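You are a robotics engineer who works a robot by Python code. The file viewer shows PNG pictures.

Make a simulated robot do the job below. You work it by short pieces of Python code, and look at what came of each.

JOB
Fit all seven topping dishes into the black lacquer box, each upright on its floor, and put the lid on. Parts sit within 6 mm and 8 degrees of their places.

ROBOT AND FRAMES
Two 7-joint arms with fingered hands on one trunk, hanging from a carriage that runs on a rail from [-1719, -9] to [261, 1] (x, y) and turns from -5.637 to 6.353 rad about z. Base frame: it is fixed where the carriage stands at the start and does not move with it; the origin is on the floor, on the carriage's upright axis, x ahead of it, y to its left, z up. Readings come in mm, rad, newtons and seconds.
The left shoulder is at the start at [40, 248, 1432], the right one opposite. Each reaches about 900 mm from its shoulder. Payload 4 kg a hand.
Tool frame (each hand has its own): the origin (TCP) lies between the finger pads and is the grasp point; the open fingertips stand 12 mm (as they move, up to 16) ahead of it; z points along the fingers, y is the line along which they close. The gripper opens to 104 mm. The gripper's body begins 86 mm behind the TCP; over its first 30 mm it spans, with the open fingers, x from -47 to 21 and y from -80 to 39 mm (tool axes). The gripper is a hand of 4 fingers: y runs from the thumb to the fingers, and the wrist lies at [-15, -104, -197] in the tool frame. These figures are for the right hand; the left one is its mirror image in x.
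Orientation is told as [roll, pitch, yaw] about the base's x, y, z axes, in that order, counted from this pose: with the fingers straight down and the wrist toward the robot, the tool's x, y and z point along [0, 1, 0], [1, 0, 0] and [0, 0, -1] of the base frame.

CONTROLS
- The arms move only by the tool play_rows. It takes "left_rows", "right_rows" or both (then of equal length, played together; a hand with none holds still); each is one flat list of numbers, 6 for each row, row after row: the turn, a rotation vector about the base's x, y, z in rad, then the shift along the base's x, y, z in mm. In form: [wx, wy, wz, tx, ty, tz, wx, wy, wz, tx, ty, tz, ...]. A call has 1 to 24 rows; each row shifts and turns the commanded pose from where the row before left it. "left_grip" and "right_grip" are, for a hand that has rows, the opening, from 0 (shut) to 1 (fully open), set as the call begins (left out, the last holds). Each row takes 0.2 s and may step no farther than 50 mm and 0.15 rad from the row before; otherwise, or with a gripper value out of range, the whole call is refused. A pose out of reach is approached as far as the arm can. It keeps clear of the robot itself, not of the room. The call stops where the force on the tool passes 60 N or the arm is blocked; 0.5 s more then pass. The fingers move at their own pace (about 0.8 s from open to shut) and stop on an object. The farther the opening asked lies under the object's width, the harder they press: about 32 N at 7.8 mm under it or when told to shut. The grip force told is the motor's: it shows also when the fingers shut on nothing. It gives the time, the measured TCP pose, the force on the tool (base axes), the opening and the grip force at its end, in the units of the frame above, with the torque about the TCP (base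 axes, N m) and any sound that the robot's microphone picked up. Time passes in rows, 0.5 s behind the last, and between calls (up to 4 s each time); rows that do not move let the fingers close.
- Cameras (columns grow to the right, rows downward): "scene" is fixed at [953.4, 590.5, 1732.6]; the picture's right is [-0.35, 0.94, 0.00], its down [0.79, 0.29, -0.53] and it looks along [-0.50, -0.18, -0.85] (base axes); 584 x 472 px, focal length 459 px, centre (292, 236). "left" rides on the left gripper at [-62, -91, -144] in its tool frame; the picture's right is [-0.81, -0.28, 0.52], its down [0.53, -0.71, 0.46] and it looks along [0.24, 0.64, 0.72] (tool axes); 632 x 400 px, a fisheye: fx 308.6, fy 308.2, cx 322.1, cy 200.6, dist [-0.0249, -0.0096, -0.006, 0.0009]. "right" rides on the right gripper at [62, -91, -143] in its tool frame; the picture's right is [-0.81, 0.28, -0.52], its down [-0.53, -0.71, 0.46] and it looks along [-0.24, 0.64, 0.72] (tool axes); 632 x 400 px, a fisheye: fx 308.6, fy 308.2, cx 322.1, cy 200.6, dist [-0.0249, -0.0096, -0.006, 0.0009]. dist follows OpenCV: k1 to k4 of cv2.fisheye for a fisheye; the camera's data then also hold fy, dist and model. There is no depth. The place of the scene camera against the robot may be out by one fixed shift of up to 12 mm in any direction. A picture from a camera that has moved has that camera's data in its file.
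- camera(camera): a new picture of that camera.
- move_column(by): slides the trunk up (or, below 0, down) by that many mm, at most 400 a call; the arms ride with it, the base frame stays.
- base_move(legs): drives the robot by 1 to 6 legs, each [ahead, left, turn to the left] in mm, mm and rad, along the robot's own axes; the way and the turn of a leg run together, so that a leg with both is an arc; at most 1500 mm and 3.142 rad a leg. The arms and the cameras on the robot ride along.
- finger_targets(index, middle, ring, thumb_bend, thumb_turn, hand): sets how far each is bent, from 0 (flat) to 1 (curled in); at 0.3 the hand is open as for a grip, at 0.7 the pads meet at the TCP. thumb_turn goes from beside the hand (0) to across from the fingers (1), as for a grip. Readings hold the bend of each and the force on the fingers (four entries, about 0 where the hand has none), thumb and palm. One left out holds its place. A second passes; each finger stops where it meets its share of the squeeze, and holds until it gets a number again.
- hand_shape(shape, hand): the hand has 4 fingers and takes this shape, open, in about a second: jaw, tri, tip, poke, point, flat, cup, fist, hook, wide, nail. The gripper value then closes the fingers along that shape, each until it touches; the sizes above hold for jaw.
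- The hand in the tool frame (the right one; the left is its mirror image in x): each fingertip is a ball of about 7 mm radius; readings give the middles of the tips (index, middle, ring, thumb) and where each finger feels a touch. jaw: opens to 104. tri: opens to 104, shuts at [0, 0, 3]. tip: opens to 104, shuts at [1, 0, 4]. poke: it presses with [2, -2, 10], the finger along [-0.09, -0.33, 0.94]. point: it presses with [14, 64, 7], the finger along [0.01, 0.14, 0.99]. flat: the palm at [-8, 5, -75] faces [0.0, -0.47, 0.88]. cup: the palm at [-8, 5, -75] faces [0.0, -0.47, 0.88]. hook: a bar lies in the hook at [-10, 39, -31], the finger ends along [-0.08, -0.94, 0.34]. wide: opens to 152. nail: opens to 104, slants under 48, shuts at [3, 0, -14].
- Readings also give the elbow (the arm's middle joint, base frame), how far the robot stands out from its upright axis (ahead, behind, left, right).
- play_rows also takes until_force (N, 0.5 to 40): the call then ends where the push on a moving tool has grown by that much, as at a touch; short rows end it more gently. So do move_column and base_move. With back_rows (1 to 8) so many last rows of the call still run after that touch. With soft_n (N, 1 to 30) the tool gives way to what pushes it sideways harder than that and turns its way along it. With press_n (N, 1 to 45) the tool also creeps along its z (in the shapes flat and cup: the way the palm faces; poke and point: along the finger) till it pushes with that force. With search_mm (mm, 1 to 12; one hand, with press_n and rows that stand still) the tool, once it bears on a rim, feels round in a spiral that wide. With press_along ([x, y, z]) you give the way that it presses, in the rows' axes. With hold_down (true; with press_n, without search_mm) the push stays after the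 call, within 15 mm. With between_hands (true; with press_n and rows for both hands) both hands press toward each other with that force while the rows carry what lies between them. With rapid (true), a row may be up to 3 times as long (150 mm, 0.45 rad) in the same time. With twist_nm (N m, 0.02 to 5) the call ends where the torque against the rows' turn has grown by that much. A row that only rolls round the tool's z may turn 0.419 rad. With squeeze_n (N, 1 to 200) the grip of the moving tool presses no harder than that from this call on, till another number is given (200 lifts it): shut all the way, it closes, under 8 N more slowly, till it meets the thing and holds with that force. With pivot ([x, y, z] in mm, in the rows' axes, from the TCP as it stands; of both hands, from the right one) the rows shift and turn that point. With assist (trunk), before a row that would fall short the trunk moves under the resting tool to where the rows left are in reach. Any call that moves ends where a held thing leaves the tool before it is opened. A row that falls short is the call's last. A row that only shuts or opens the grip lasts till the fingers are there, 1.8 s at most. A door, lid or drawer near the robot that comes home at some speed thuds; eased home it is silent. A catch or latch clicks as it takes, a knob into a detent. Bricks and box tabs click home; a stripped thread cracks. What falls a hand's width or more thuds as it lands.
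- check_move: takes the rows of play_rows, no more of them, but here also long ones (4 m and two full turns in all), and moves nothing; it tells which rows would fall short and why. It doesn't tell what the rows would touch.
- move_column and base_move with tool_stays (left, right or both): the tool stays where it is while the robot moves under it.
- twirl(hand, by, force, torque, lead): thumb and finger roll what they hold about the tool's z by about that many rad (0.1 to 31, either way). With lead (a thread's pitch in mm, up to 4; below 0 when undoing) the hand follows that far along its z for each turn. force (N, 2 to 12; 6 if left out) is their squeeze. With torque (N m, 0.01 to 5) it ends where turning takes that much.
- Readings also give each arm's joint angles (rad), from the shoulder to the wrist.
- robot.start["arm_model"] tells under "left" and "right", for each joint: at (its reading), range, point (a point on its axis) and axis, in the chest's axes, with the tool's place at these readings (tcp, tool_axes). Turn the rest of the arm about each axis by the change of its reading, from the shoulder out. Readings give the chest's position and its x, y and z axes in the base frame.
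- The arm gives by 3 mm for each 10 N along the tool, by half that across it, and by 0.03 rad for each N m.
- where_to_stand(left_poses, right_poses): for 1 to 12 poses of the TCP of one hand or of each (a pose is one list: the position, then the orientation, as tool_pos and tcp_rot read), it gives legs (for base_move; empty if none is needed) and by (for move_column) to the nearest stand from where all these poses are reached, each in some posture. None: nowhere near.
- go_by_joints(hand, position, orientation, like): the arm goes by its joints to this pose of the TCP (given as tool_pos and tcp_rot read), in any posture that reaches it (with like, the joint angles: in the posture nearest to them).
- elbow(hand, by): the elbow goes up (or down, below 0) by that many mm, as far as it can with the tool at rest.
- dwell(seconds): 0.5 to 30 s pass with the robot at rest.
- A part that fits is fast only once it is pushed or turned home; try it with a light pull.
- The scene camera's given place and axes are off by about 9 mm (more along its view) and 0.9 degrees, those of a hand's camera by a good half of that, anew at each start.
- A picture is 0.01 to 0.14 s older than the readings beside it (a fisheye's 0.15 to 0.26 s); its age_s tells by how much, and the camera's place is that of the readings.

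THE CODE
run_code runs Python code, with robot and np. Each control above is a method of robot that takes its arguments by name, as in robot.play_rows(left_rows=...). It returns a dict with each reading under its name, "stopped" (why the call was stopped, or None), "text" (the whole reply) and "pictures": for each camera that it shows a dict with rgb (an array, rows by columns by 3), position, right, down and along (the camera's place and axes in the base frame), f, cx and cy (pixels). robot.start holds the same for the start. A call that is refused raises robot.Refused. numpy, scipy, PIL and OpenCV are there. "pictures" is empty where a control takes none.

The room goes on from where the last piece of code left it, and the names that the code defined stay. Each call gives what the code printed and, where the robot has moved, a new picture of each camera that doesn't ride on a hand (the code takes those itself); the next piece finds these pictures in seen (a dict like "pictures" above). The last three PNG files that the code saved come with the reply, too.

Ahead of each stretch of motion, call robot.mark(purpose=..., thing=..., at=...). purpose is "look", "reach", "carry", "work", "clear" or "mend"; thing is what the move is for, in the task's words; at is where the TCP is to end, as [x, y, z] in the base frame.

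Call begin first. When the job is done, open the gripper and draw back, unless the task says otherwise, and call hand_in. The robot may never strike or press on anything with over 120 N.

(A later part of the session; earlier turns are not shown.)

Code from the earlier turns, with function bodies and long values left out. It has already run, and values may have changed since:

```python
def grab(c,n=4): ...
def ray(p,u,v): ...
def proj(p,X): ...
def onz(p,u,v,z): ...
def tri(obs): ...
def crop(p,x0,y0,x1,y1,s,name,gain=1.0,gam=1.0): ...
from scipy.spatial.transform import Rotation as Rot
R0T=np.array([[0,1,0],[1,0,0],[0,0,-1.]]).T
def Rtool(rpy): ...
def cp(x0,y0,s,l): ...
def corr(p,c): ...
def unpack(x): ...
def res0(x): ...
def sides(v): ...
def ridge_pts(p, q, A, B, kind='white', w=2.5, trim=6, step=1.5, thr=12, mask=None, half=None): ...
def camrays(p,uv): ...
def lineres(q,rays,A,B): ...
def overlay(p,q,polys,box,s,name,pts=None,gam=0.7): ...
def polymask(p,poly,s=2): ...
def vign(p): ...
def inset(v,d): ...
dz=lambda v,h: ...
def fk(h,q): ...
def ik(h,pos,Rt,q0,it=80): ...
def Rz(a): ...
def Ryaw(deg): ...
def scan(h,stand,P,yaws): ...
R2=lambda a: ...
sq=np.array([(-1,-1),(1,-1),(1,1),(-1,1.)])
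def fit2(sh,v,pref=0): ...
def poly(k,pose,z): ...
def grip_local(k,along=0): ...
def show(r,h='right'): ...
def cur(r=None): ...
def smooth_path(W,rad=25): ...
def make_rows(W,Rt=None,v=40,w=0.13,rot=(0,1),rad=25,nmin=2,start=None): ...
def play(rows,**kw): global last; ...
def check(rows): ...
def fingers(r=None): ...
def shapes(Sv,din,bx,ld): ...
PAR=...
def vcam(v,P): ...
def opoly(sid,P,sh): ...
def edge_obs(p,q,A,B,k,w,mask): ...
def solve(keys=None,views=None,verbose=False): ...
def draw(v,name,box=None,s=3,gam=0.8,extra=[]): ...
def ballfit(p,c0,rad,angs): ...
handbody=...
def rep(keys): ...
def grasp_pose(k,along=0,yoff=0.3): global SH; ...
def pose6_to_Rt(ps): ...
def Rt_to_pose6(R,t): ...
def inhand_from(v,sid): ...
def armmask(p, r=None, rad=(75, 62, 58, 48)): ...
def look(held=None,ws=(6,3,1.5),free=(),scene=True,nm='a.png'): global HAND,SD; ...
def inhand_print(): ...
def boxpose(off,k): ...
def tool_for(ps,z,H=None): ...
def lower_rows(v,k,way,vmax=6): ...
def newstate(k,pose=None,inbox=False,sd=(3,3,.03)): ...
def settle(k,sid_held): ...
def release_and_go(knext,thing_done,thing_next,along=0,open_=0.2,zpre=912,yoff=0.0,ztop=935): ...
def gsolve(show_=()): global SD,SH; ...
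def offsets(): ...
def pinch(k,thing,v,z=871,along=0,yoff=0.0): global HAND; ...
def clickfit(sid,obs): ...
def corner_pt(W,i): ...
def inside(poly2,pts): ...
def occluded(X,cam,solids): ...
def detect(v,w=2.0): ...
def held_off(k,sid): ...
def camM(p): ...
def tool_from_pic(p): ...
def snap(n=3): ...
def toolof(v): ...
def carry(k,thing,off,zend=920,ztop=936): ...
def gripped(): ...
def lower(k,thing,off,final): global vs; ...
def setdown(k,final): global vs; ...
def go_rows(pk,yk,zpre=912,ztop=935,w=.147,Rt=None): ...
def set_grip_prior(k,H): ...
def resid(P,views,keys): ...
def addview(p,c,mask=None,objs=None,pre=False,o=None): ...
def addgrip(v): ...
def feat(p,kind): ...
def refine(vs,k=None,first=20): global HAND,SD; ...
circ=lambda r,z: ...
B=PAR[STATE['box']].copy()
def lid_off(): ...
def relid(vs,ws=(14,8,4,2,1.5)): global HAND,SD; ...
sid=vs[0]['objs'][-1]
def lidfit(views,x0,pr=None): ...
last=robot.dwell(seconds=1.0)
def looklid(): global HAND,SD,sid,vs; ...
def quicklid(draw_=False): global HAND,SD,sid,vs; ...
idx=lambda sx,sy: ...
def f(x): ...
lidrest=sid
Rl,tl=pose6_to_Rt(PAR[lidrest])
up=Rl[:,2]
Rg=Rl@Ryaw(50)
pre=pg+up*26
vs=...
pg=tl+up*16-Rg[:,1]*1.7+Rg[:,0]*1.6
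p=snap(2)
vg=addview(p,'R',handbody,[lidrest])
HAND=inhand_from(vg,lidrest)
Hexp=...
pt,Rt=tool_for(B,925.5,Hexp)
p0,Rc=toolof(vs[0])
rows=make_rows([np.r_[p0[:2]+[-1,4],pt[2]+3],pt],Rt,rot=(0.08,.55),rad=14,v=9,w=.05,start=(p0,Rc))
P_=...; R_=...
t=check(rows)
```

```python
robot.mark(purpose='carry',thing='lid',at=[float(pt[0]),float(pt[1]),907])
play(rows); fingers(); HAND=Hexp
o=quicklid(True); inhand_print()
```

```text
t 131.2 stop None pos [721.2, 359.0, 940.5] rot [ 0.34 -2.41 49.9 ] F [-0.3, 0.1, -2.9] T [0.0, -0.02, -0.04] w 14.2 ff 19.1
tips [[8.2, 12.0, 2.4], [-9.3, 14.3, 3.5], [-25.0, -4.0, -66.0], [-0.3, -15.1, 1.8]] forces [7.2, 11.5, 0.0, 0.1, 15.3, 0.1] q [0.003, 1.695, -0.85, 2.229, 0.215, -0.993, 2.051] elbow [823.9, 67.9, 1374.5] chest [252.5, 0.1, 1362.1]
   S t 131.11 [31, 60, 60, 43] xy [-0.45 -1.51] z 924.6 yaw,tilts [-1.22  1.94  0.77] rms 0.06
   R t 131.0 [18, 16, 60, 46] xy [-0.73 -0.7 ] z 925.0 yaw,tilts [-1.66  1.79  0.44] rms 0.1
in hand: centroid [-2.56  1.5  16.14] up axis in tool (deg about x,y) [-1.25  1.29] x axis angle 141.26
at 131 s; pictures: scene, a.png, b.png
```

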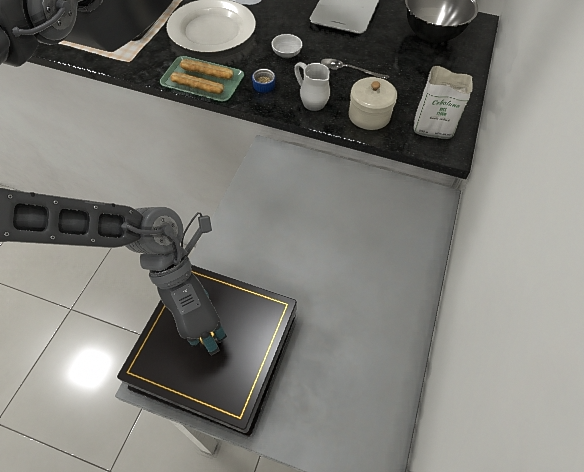

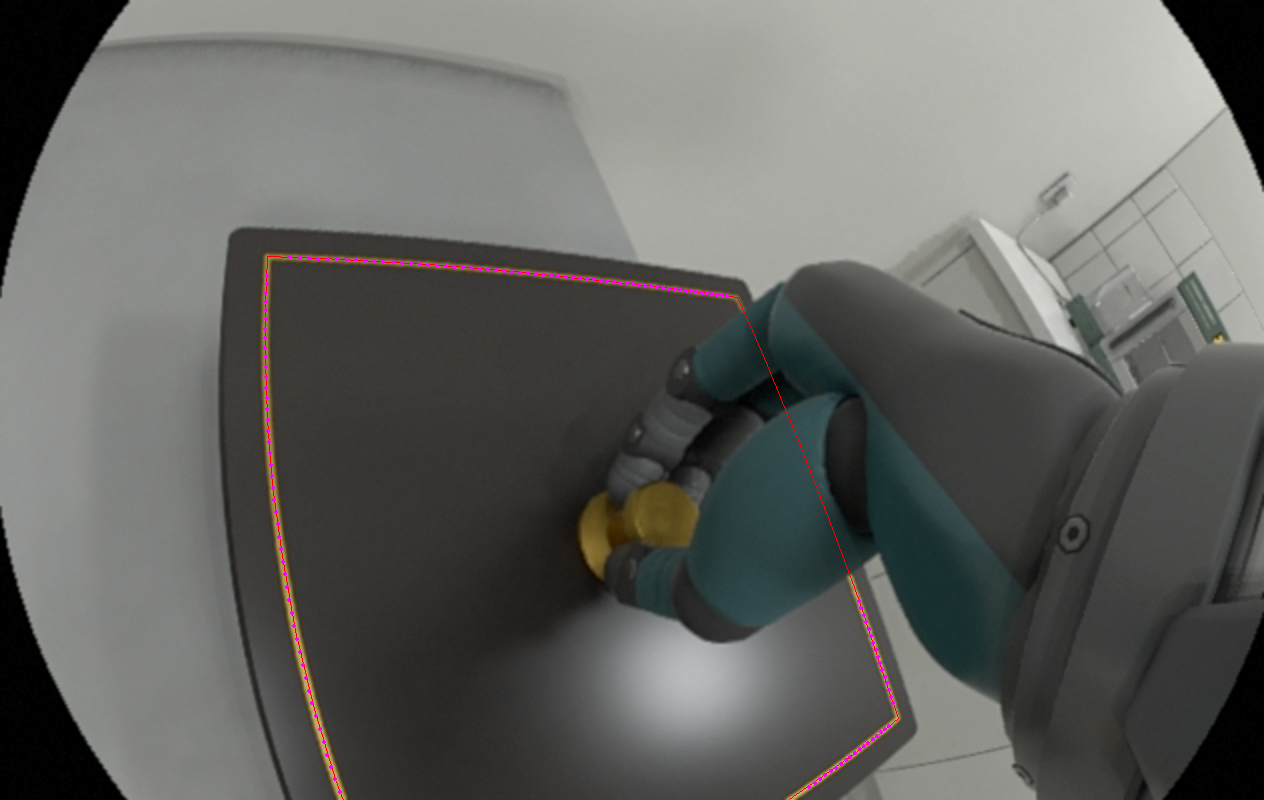

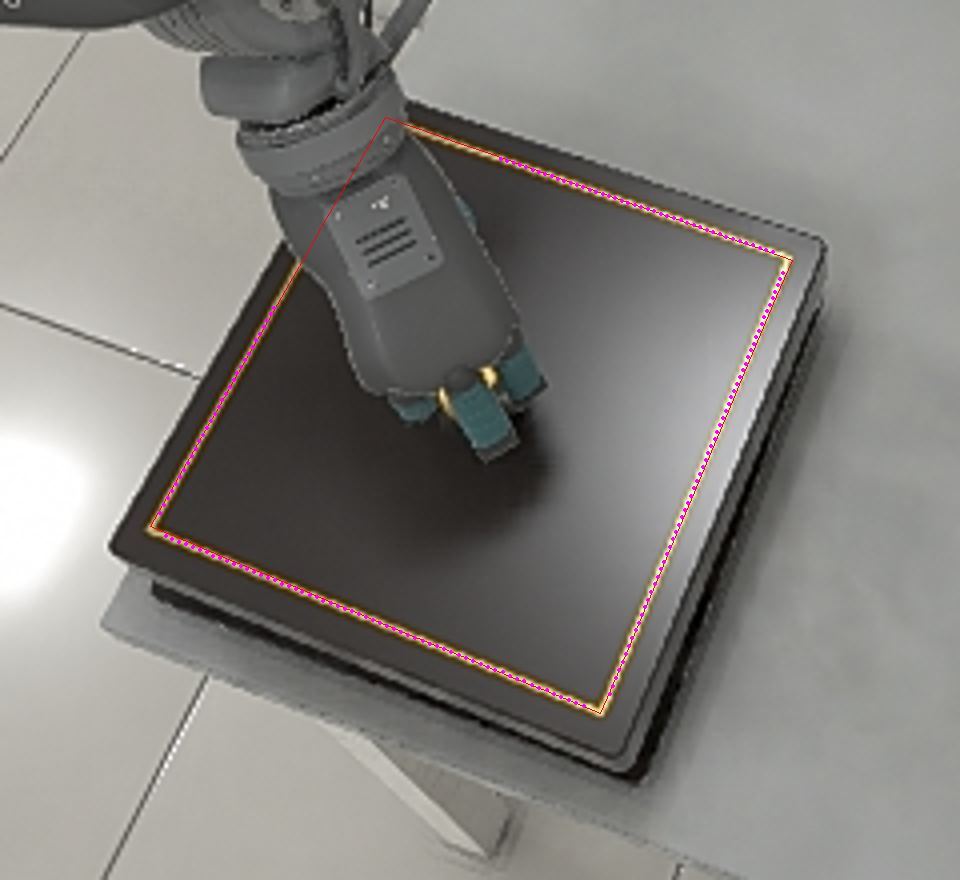

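```python
xs_,xr_=o['S'],o['R']; xm=(xs_+xr_)/2; xm[:2]=0.75*xs_[:2]+0.25*xr_[:2]; xm[2]=B[2]+np.radians(-0.8)
Rm,tm=pose6_to_Rt(xm); p0,Rc=toolof(vs[0]); Hn=(Rc.T@Rm,Rc.T@(tm-p0))
w1,Rt=tool_for(B,914,Hn); w2,_=tool_for(B,886,Hn)
rows=make_rows([w1,w2],Rt,v=5,rot=(0,.3),rad=4,start=(p0,Rc)); print(len(rows))
play(rows,until_force=4.5); fingers(); print([l for l in last['text'].split('\n') if 'sound' in l or 'touch' in l])
o=quicklid(True); inhand_print(); crop(vs[1]['p'],100,255,320,450,7,'c.png',gam=.55);
```

```text
10
t 132.9 stop stopped in row 6 (right hand): the force on the tool changed by as much as was asked; the commanded pose now lies on the row's line, as far along as the tool got pos [722.7, 361.7, 924.3] rot [-1.26 -1.83 50.53] F [-1.0, -0.4, -3.0] T [0.03, 0.05, 0.01] w 14.7 ff 21.9
tips [[9.0, 10.9, 2.8], [-10.5, 15.7, 4.2], [-25.0, -4.0, -66.0], [0.4, -13.8, 2.1]] forces [8.5, 13.3, 0.0, 0.0, 18.0, 0.1] q [-0.002, 1.632, -0.84, 2.183, 0.222, -1.009, 1.979] elbow [825.3, 68.3, 1358.0] chest [252.5, 0.1, 1362.1]
['right_touch: [[5.0, 8.1, 3.2], [-8.2, 11.0, 3.4], -, [-1.0, -9.6, 2.5]]']
   S t 132.79 [32, 60, 60, 41] xy [ 1.32 -0.25] z 909.1 yaw,tilts [-2.95 -0.07  0.14] rms 0.03
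   R t 132.69 [16, 17, 60, 46] xy [ 0.66 -0.41] z 909.8 yaw,tilts [-2.98  0.11  0.07] rms 0.09
in hand: centroid [-3.49  1.28 15.44] up axis in tool (deg about x,y) [-1.46  1.66] x axis angle 143.27
at 133 s; pictures: scene, a.png, b.png, c.png
```

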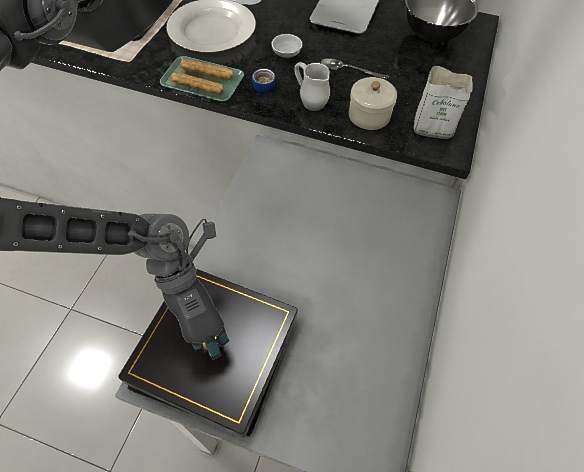

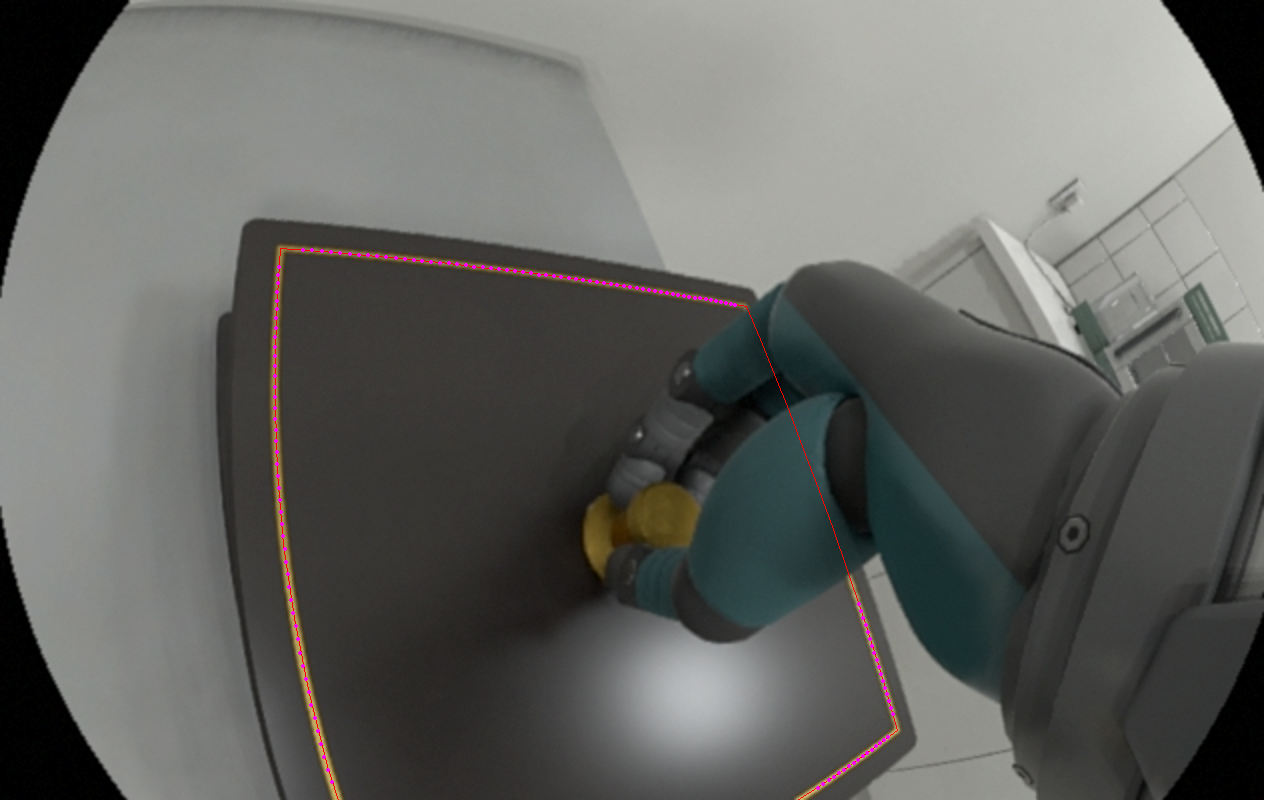

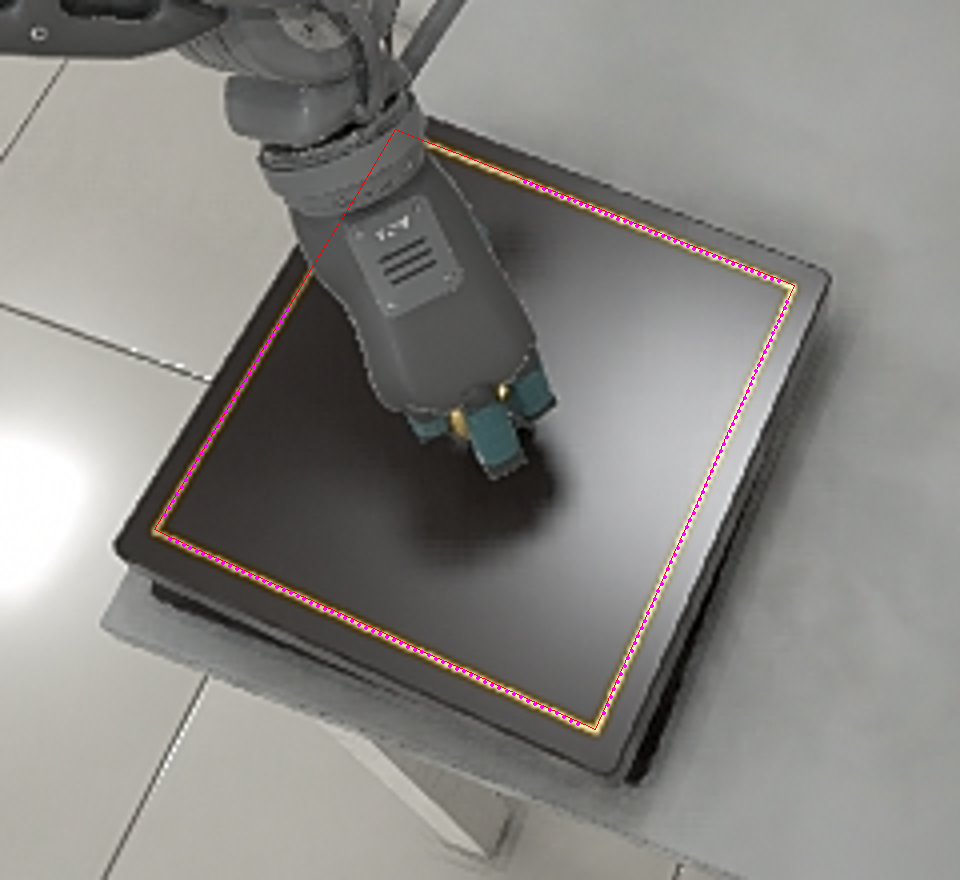

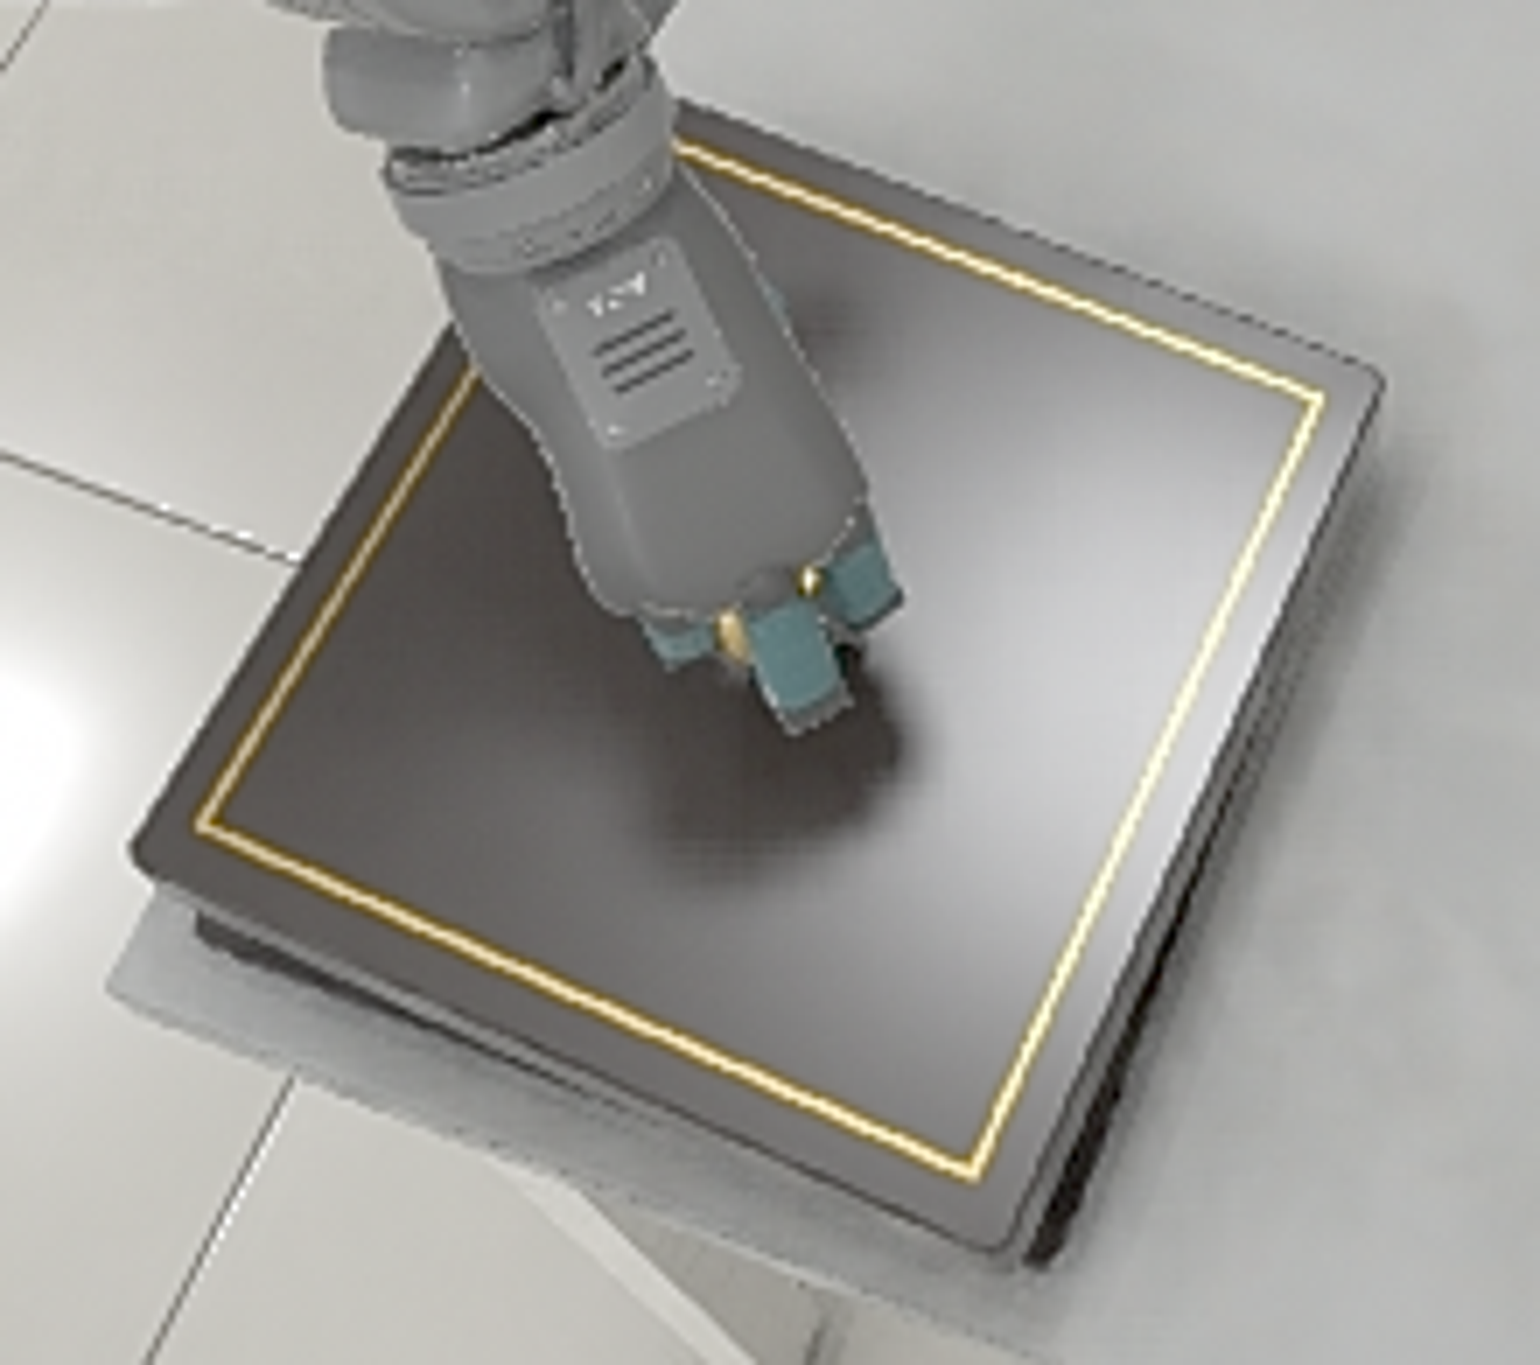

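```python
import inspect
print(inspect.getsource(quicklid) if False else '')
o=quicklid(True)
print(o.keys())
print(cur())
print(last['text'][:1200])
```

```text
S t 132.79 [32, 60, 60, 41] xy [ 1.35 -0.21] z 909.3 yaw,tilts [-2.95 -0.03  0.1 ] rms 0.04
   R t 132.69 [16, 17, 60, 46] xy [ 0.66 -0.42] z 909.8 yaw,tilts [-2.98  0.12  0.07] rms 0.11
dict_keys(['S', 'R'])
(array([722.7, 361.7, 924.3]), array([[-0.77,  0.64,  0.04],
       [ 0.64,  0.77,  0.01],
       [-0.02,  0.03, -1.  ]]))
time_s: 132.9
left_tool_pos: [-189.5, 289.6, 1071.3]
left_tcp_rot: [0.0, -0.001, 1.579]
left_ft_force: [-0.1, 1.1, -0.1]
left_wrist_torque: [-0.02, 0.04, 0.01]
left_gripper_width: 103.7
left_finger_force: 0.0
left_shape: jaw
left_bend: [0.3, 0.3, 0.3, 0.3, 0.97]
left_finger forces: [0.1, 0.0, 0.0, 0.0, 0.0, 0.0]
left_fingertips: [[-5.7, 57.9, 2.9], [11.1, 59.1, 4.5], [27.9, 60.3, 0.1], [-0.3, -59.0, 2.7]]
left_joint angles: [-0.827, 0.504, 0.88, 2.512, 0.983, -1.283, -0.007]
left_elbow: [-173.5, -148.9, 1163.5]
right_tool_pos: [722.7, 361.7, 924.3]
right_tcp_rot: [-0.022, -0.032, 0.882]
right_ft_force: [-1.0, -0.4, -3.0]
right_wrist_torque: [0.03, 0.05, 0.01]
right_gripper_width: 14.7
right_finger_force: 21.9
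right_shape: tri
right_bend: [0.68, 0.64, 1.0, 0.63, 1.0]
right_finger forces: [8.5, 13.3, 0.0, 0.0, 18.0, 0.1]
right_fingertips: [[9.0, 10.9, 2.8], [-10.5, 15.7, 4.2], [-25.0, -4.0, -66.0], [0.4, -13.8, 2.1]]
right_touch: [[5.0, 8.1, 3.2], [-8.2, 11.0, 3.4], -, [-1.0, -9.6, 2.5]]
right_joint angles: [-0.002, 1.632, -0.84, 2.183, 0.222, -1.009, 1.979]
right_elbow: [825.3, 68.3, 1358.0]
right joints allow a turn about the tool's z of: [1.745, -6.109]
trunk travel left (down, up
at 133 s; pictures: a.png, b.png
```

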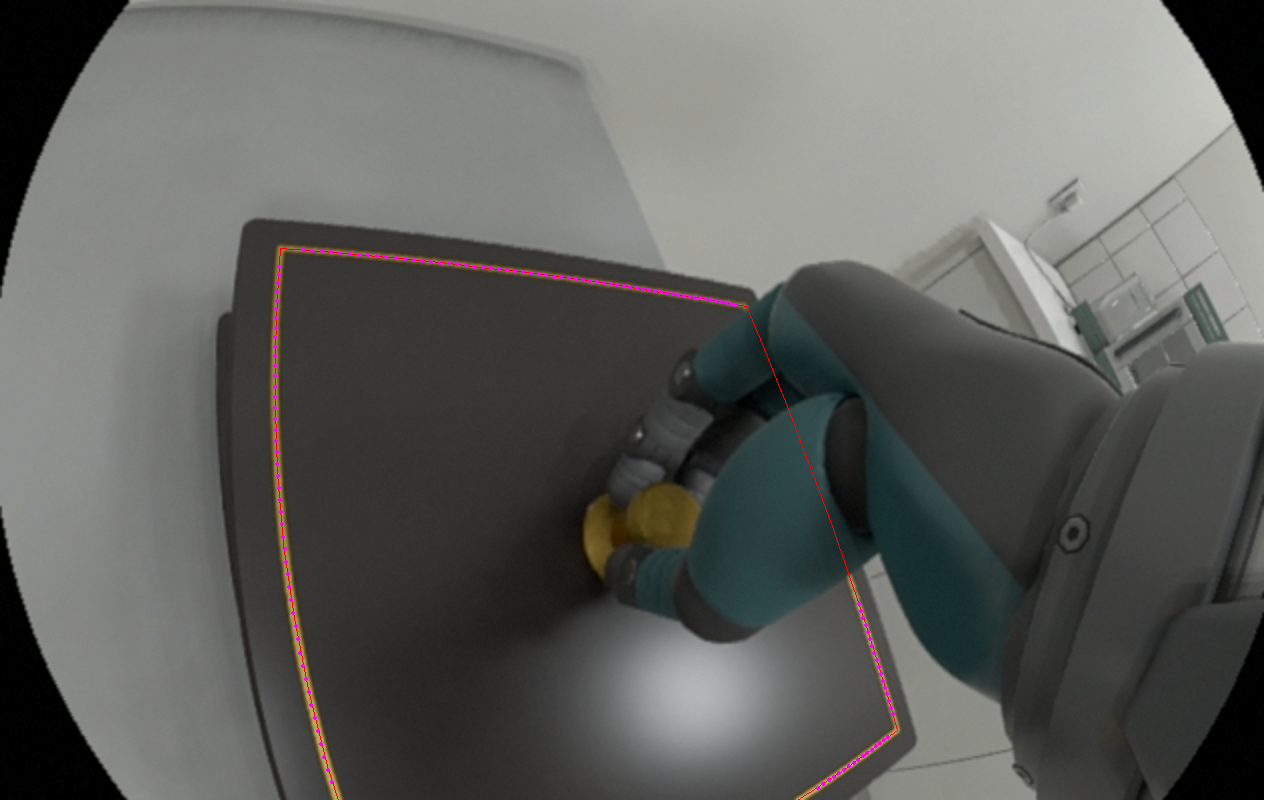

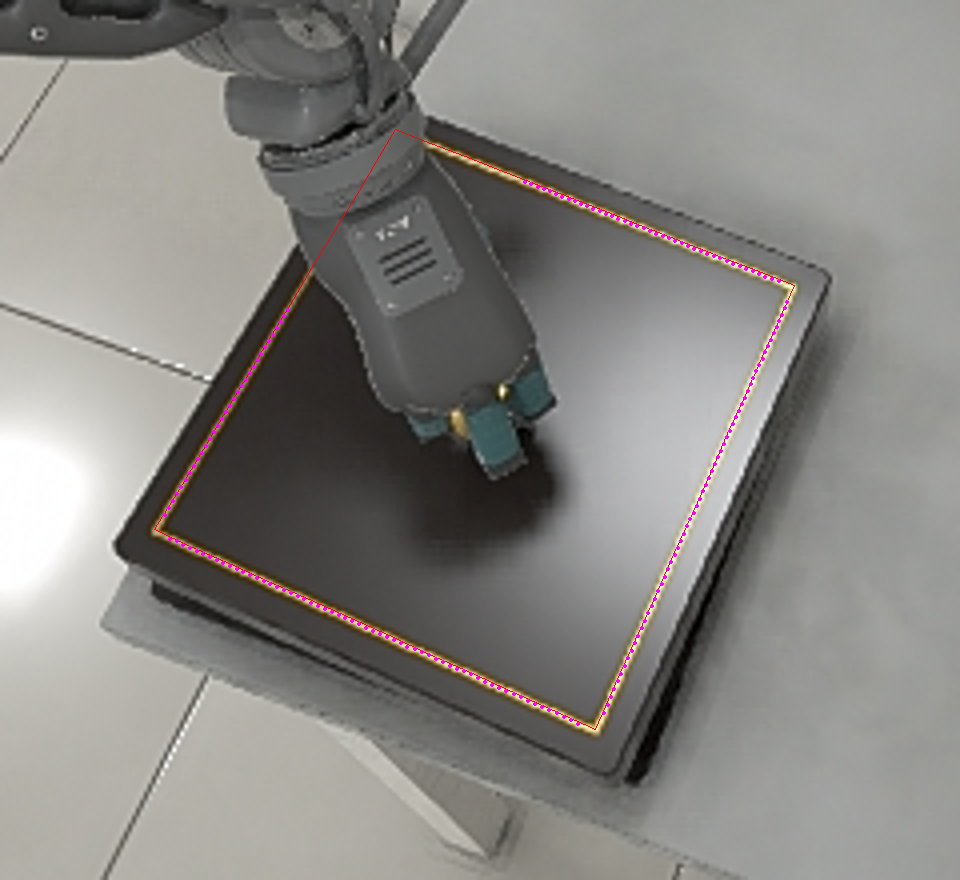

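```python
p,R=cur()
c=np.array([B[0]+1.0,B[1]-0.3,p[2]])
robot.mark(purpose='carry',thing='lid',at=[722.0,362.0,907.0])
a=np.radians(2.97)
piv=(c-p).tolist()
rows=[0,0,a/3,-0.35,0.1,0.4]*3
r=robot.play_rows(right_rows=rows,pivot=piv)
last=r
print(r['stopped'],r['right_tool_pos'],r['right_tcp_rot'],r['right_ft_force'],r['right_wrist_torque'],r['right_gripper_width'],r['right_finger_force'])
o=quicklid(True)
```

```text
None [720.7, 360.5, 926.1] [-0.024, -0.029, 0.94] [0.0, -0.1, -3.7] [-0.02, 0.03, 0.0] 14.8 21.2
   S t 133.71 [33, 60, 60, 38] xy [-0.2  -0.69] z 909.8 yaw,tilts [ 0.98 -0.5   0.09] rms 0.03
   R t 133.61 [16, 17, 60, 46] xy [-0.2  -0.41] z 909.9 yaw,tilts [ 0.16 -0.04  0.18] rms 0.11
at 134 s; pictures: scene, a.png, b.png
```

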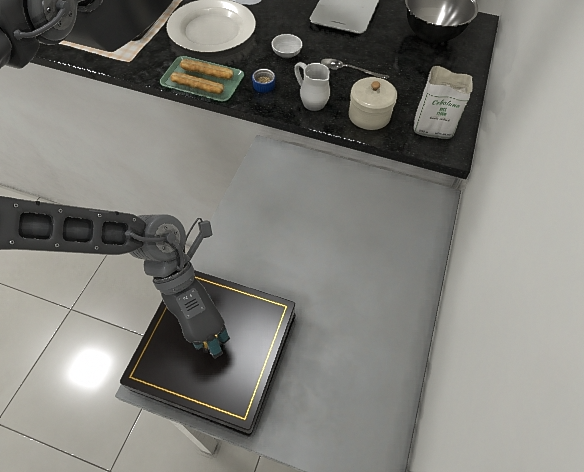

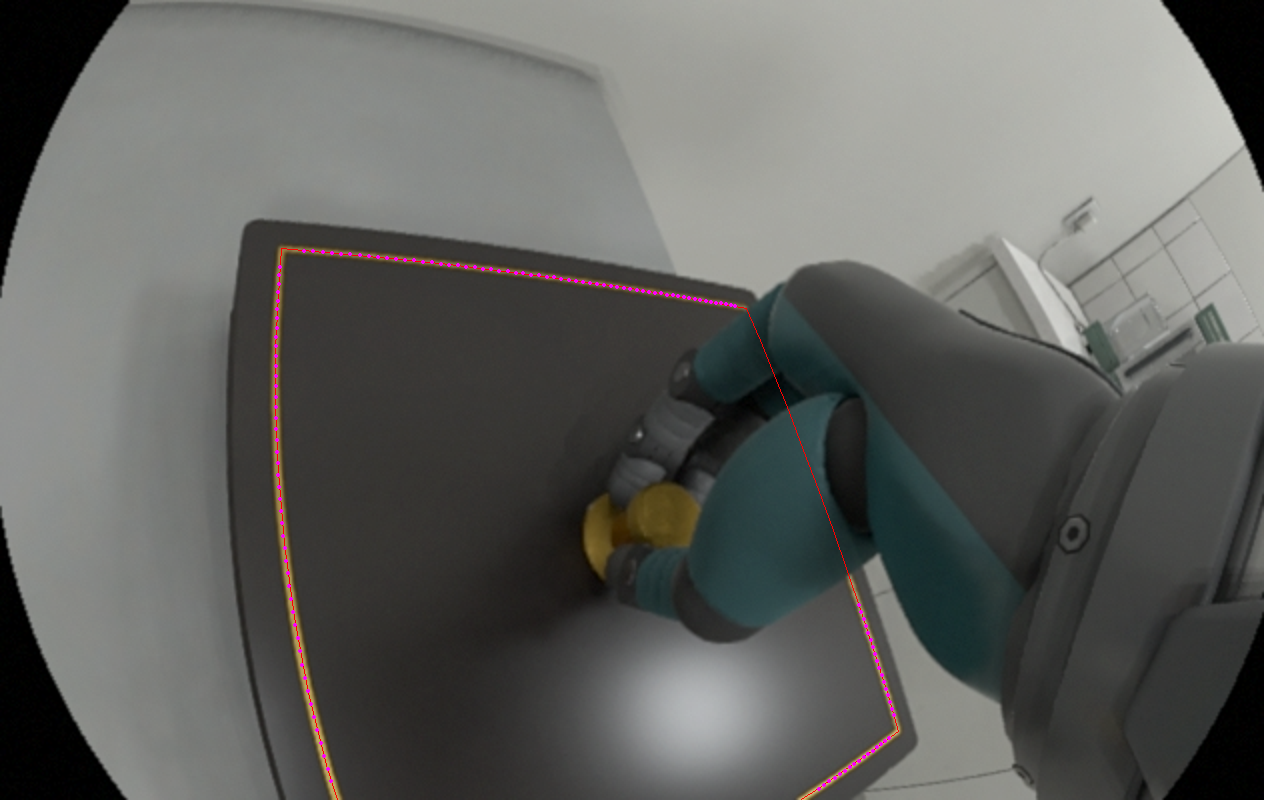

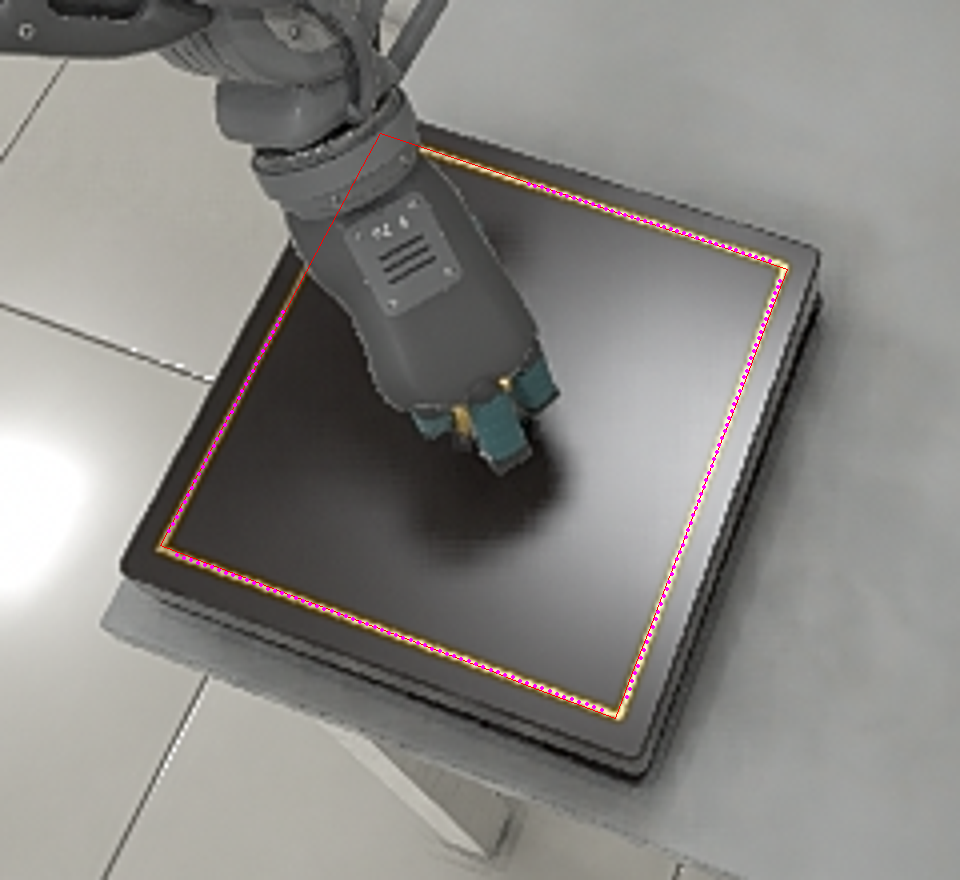

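```python
for i in range(4):
    o=quicklid(False)
```

```text
S t 133.71 [33, 60, 60, 38] xy [-0.2  -0.69] z 909.8 yaw,tilts [ 0.98 -0.5   0.09] rms 0.03
   R t 133.61 [16, 17, 60, 46] xy [-0.2  -0.41] z 909.9 yaw,tilts [ 0.17 -0.05  0.18] rms 0.1
   S t 133.71 [33, 60, 60, 38] xy [-0.2  -0.69] z 909.8 yaw,tilts [ 0.98 -0.49  0.08] rms 0.04
   R t 133.61 [16, 17, 60, 46] xy [-0.2  -0.41] z 909.9 yaw,tilts [ 0.17 -0.05  0.18] rms 0.09
   S t 133.71 [33, 60, 60, 38] xy [-0.2  -0.69] z 909.8 yaw,tilts [ 0.98 -0.51  0.1 ] rms 0.02
   R t 133.61 [16, 17, 60, 46] xy [-0.2 -0.4] z 909.9 yaw,tilts [ 0.17 -0.05  0.18] rms 0.1
   S t 133.71 [33, 60, 60, 38] xy [-0.2  -0.69] z 909.8 yaw,tilts [ 0.98 -0.5   0.09] rms 0.03
   R t 133.61 [16, 17, 60, 46] xy [-0.2  -0.42] z 909.9 yaw,tilts [ 0.17 -0.04  0.18] rms 0.09
at 134 s; pictures: none, as the robot has not moved
```

```python
last=robot.dwell(seconds=0.5)
print(last['right_tool_pos'],last['right_ft_force'],last['right_wrist_torque'])
o=quicklid(False)
```

```text
[720.8, 360.5, 926.1] [0.3, -0.3, -2.9] [-0.04, 0.01, 0.01]
   S t 134.2 [33, 60, 60, 39] xy [-0.15 -0.85] z 909.9 yaw,tilts [ 0.64 -0.34  0.26] rms 0.02
   R t 134.1 [16, 17, 60, 46] xy [ 0.11 -0.42] z 910.0 yaw,tilts [ 0.64 -0.04  0.21] rms 0.1
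at 134 s; pictures: scene
```

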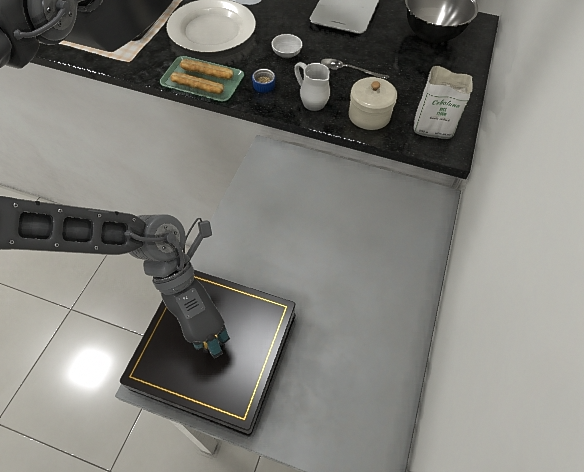

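```python
robot.mark(purpose='carry',thing='lid',at=[721.0,361.0,907.0])
rows=[0,0,-0.005,0.0,0.3,-1.5, 0,0,-0.004,0,0.3,-2.5]+[0,0,0,0,0,-4]*3+[0,0,0,0,0,-3]*2+[0,0,0,0,0,-2]*2
r=robot.play_rows(right_rows=rows,until_force=5.5)
last=r
print(r['stopped'],r['right_tool_pos'],r['right_tcp_rot'],r['right_ft_force'],r['right_wrist_torque'],r['right_gripper_width'],r['right_finger_force'])
print([l for l in r['text'].split('\n') if 'sound' in l.lower() or 'heard' in l.lower()])
o=quicklid(True)
```

```text
stopped in row 8 (right hand): the force on the tool changed by as much as was asked; the commanded pose now lies on the row's line, as far along as the tool got [720.0, 361.4, 907.7] [-0.021, -0.03, 0.928] [0.7, -0.6, -2.4] [0.03, 0.01, -0.07] 14.7 21.8
[]
   S t 136.31 [34, 60, 60, 39] xy [0.11 0.01] z 893.5 yaw,tilts [0.38 0.07 0.  ] rms 0.08
   R t 136.2 [16, 17, 60, 46] xy [-0.79 -0.68] z 894.2 yaw,tilts [ 0.33  0.14 -0.02] rms 0.13
at 136 s; pictures: scene, a.png, b.png
```

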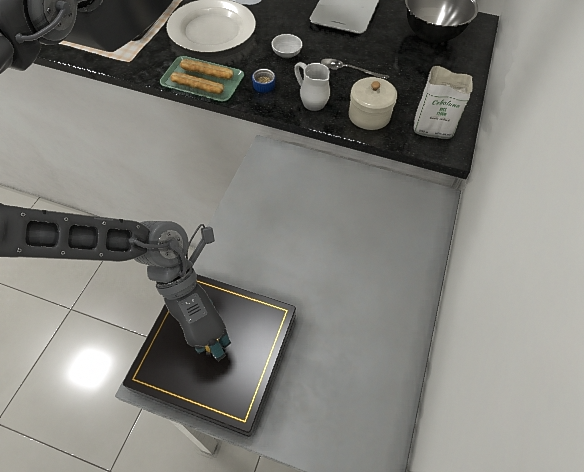

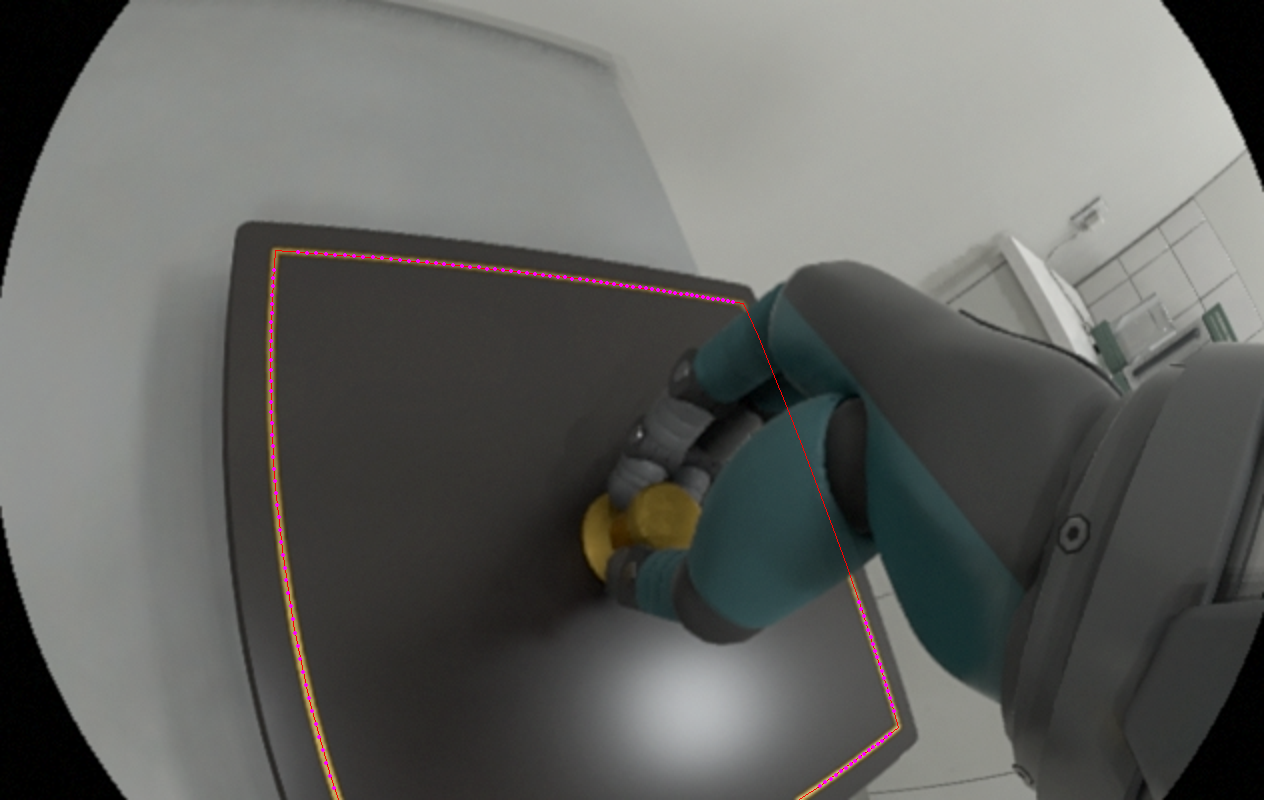

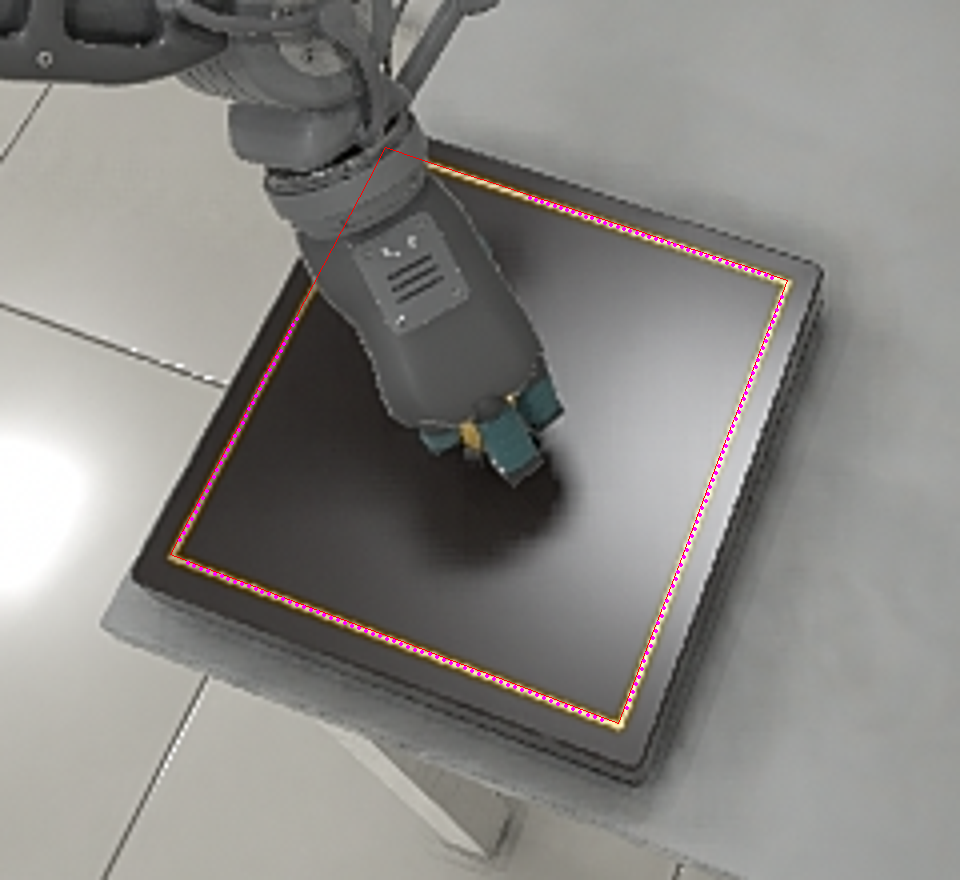

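```python
robot.mark(purpose='work',thing='lid',at=[720.0,361.4,905.0])
r=robot.play_rows(right_rows=[0,0,0,0,0,-1.5]*4,until_force=9)
last=r
print(r['stopped'],r['right_tool_pos'],r['right_tcp_rot'],r['right_ft_force'],r['right_wrist_torque'],r['right_gripper_width'],r['right_finger_force'])
print(r['text'][-500:])
o=quicklid(True)
```

```text
stopped in row 4 (right hand): the force on the tool changed by as much as was asked; the commanded pose now lies on the row's line, as far along as the tool got [720.6, 361.3, 907.3] [-0.021, -0.03, 0.928] [0.8, -0.6, -1.1] [-0.03, 0.0, -0.05] 14.5 24.4
right_elbow: [822.5, 68.7, 1343.6]
right joints allow a turn about the tool's z of: [1.92, -5.934]
trunk travel left (down, up): [-483.0, 280.0]
robot x, y, heading: [249.9, 5.3, 1.58]
stands out: [400.0, 223.0, 517.0, 642.0]
chest position: [252.7, 0.1, 1362.0]
chest axes: [[-0.01, 1.0, -0.0001], [-1.0, -0.01, 0.0], [0.0, 0.0001, 1.0]]
stopped in row 4 (right hand): the force on the tool changed by as much as was asked; the commanded pose now lies on the row's line, as far along as the tool got
   S t 137.68 [33, 60, 60, 39] xy [ 0.28 -0.74] z 892.8 yaw,tilts [ 0.11 -0.16  0.28] rms 0.06
   R t 137.61 [15, 17, 60, 46] xy [0.2  0.52] z 892.4 yaw,tilts [0.12 0.11 0.03] rms 0.1
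at 138 s; pictures: scene, a.png, b.png
```

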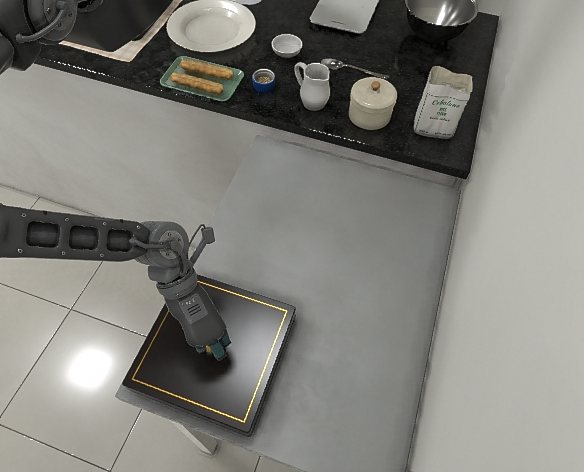

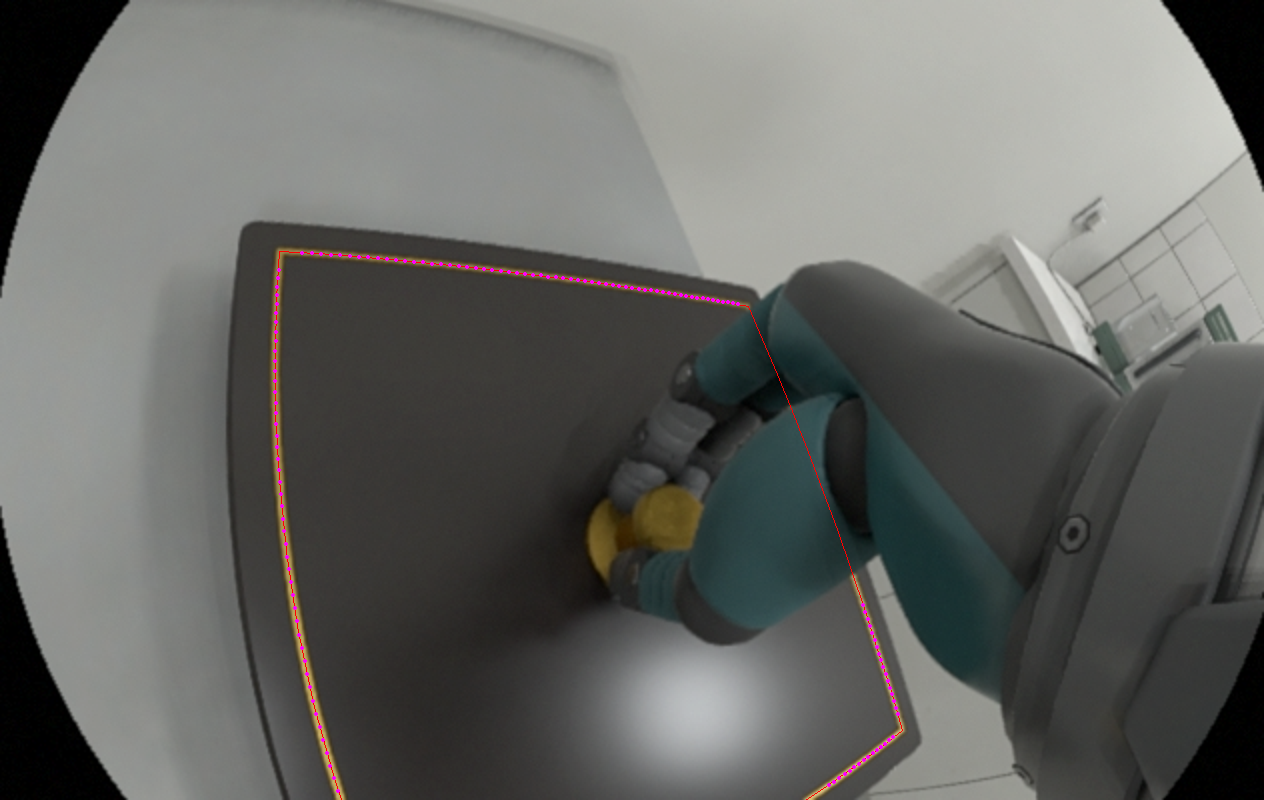

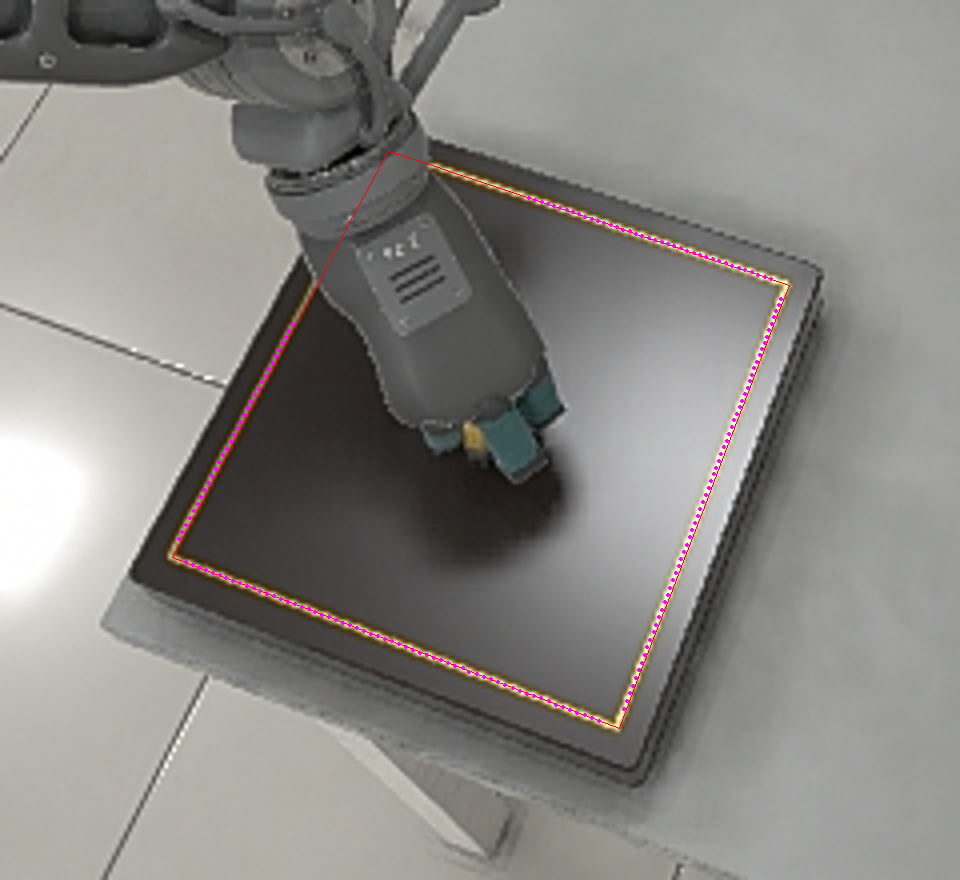

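```python
p,R=cur()
first=[0,0,0,0,0,1.0, 0,0,0,0,0,2.0, 0,0,0,0,0,6.0, 0,0,0,0,0,16.0]
rest=[0,0,0,0,-4,28, 0,0,0,-3,-16,34, 0,0,0,-7,-30,30, 0,0,0,-9,-38,22, 0,0,0,-9,-40,13, 0,0,0,-7,-32,6, 0,0,0,-4,-18,2, 0,0,0,-1,-6,0]
c=robot.check_move(right_rows=first+rest)
print(c['text'][-400:])
print(p+np.array(first+rest).reshape(-1,6)[:,3:].sum(0))
```

```text
short: row 8, 9, 10, 11, 12 (row 8: joint 4 at its end (1 is at the shoulder); short by 43.0 mm and 0.0 rad; the last pose is in reach with the trunk moved by 150.0 mm; with assist the robot looks for a place from which the rows are in reach)
right fingertips at the last pose, as now bent (base frame): [[680.0, 189.0, 1064.0], [696.0, 185.0, 1065.0], [696.0, 159.0, 1134.0], [673.0, 165.0, 1065.0]]
[ 680.6  177.3 1067.3]
at 138 s; pictures: scene
```

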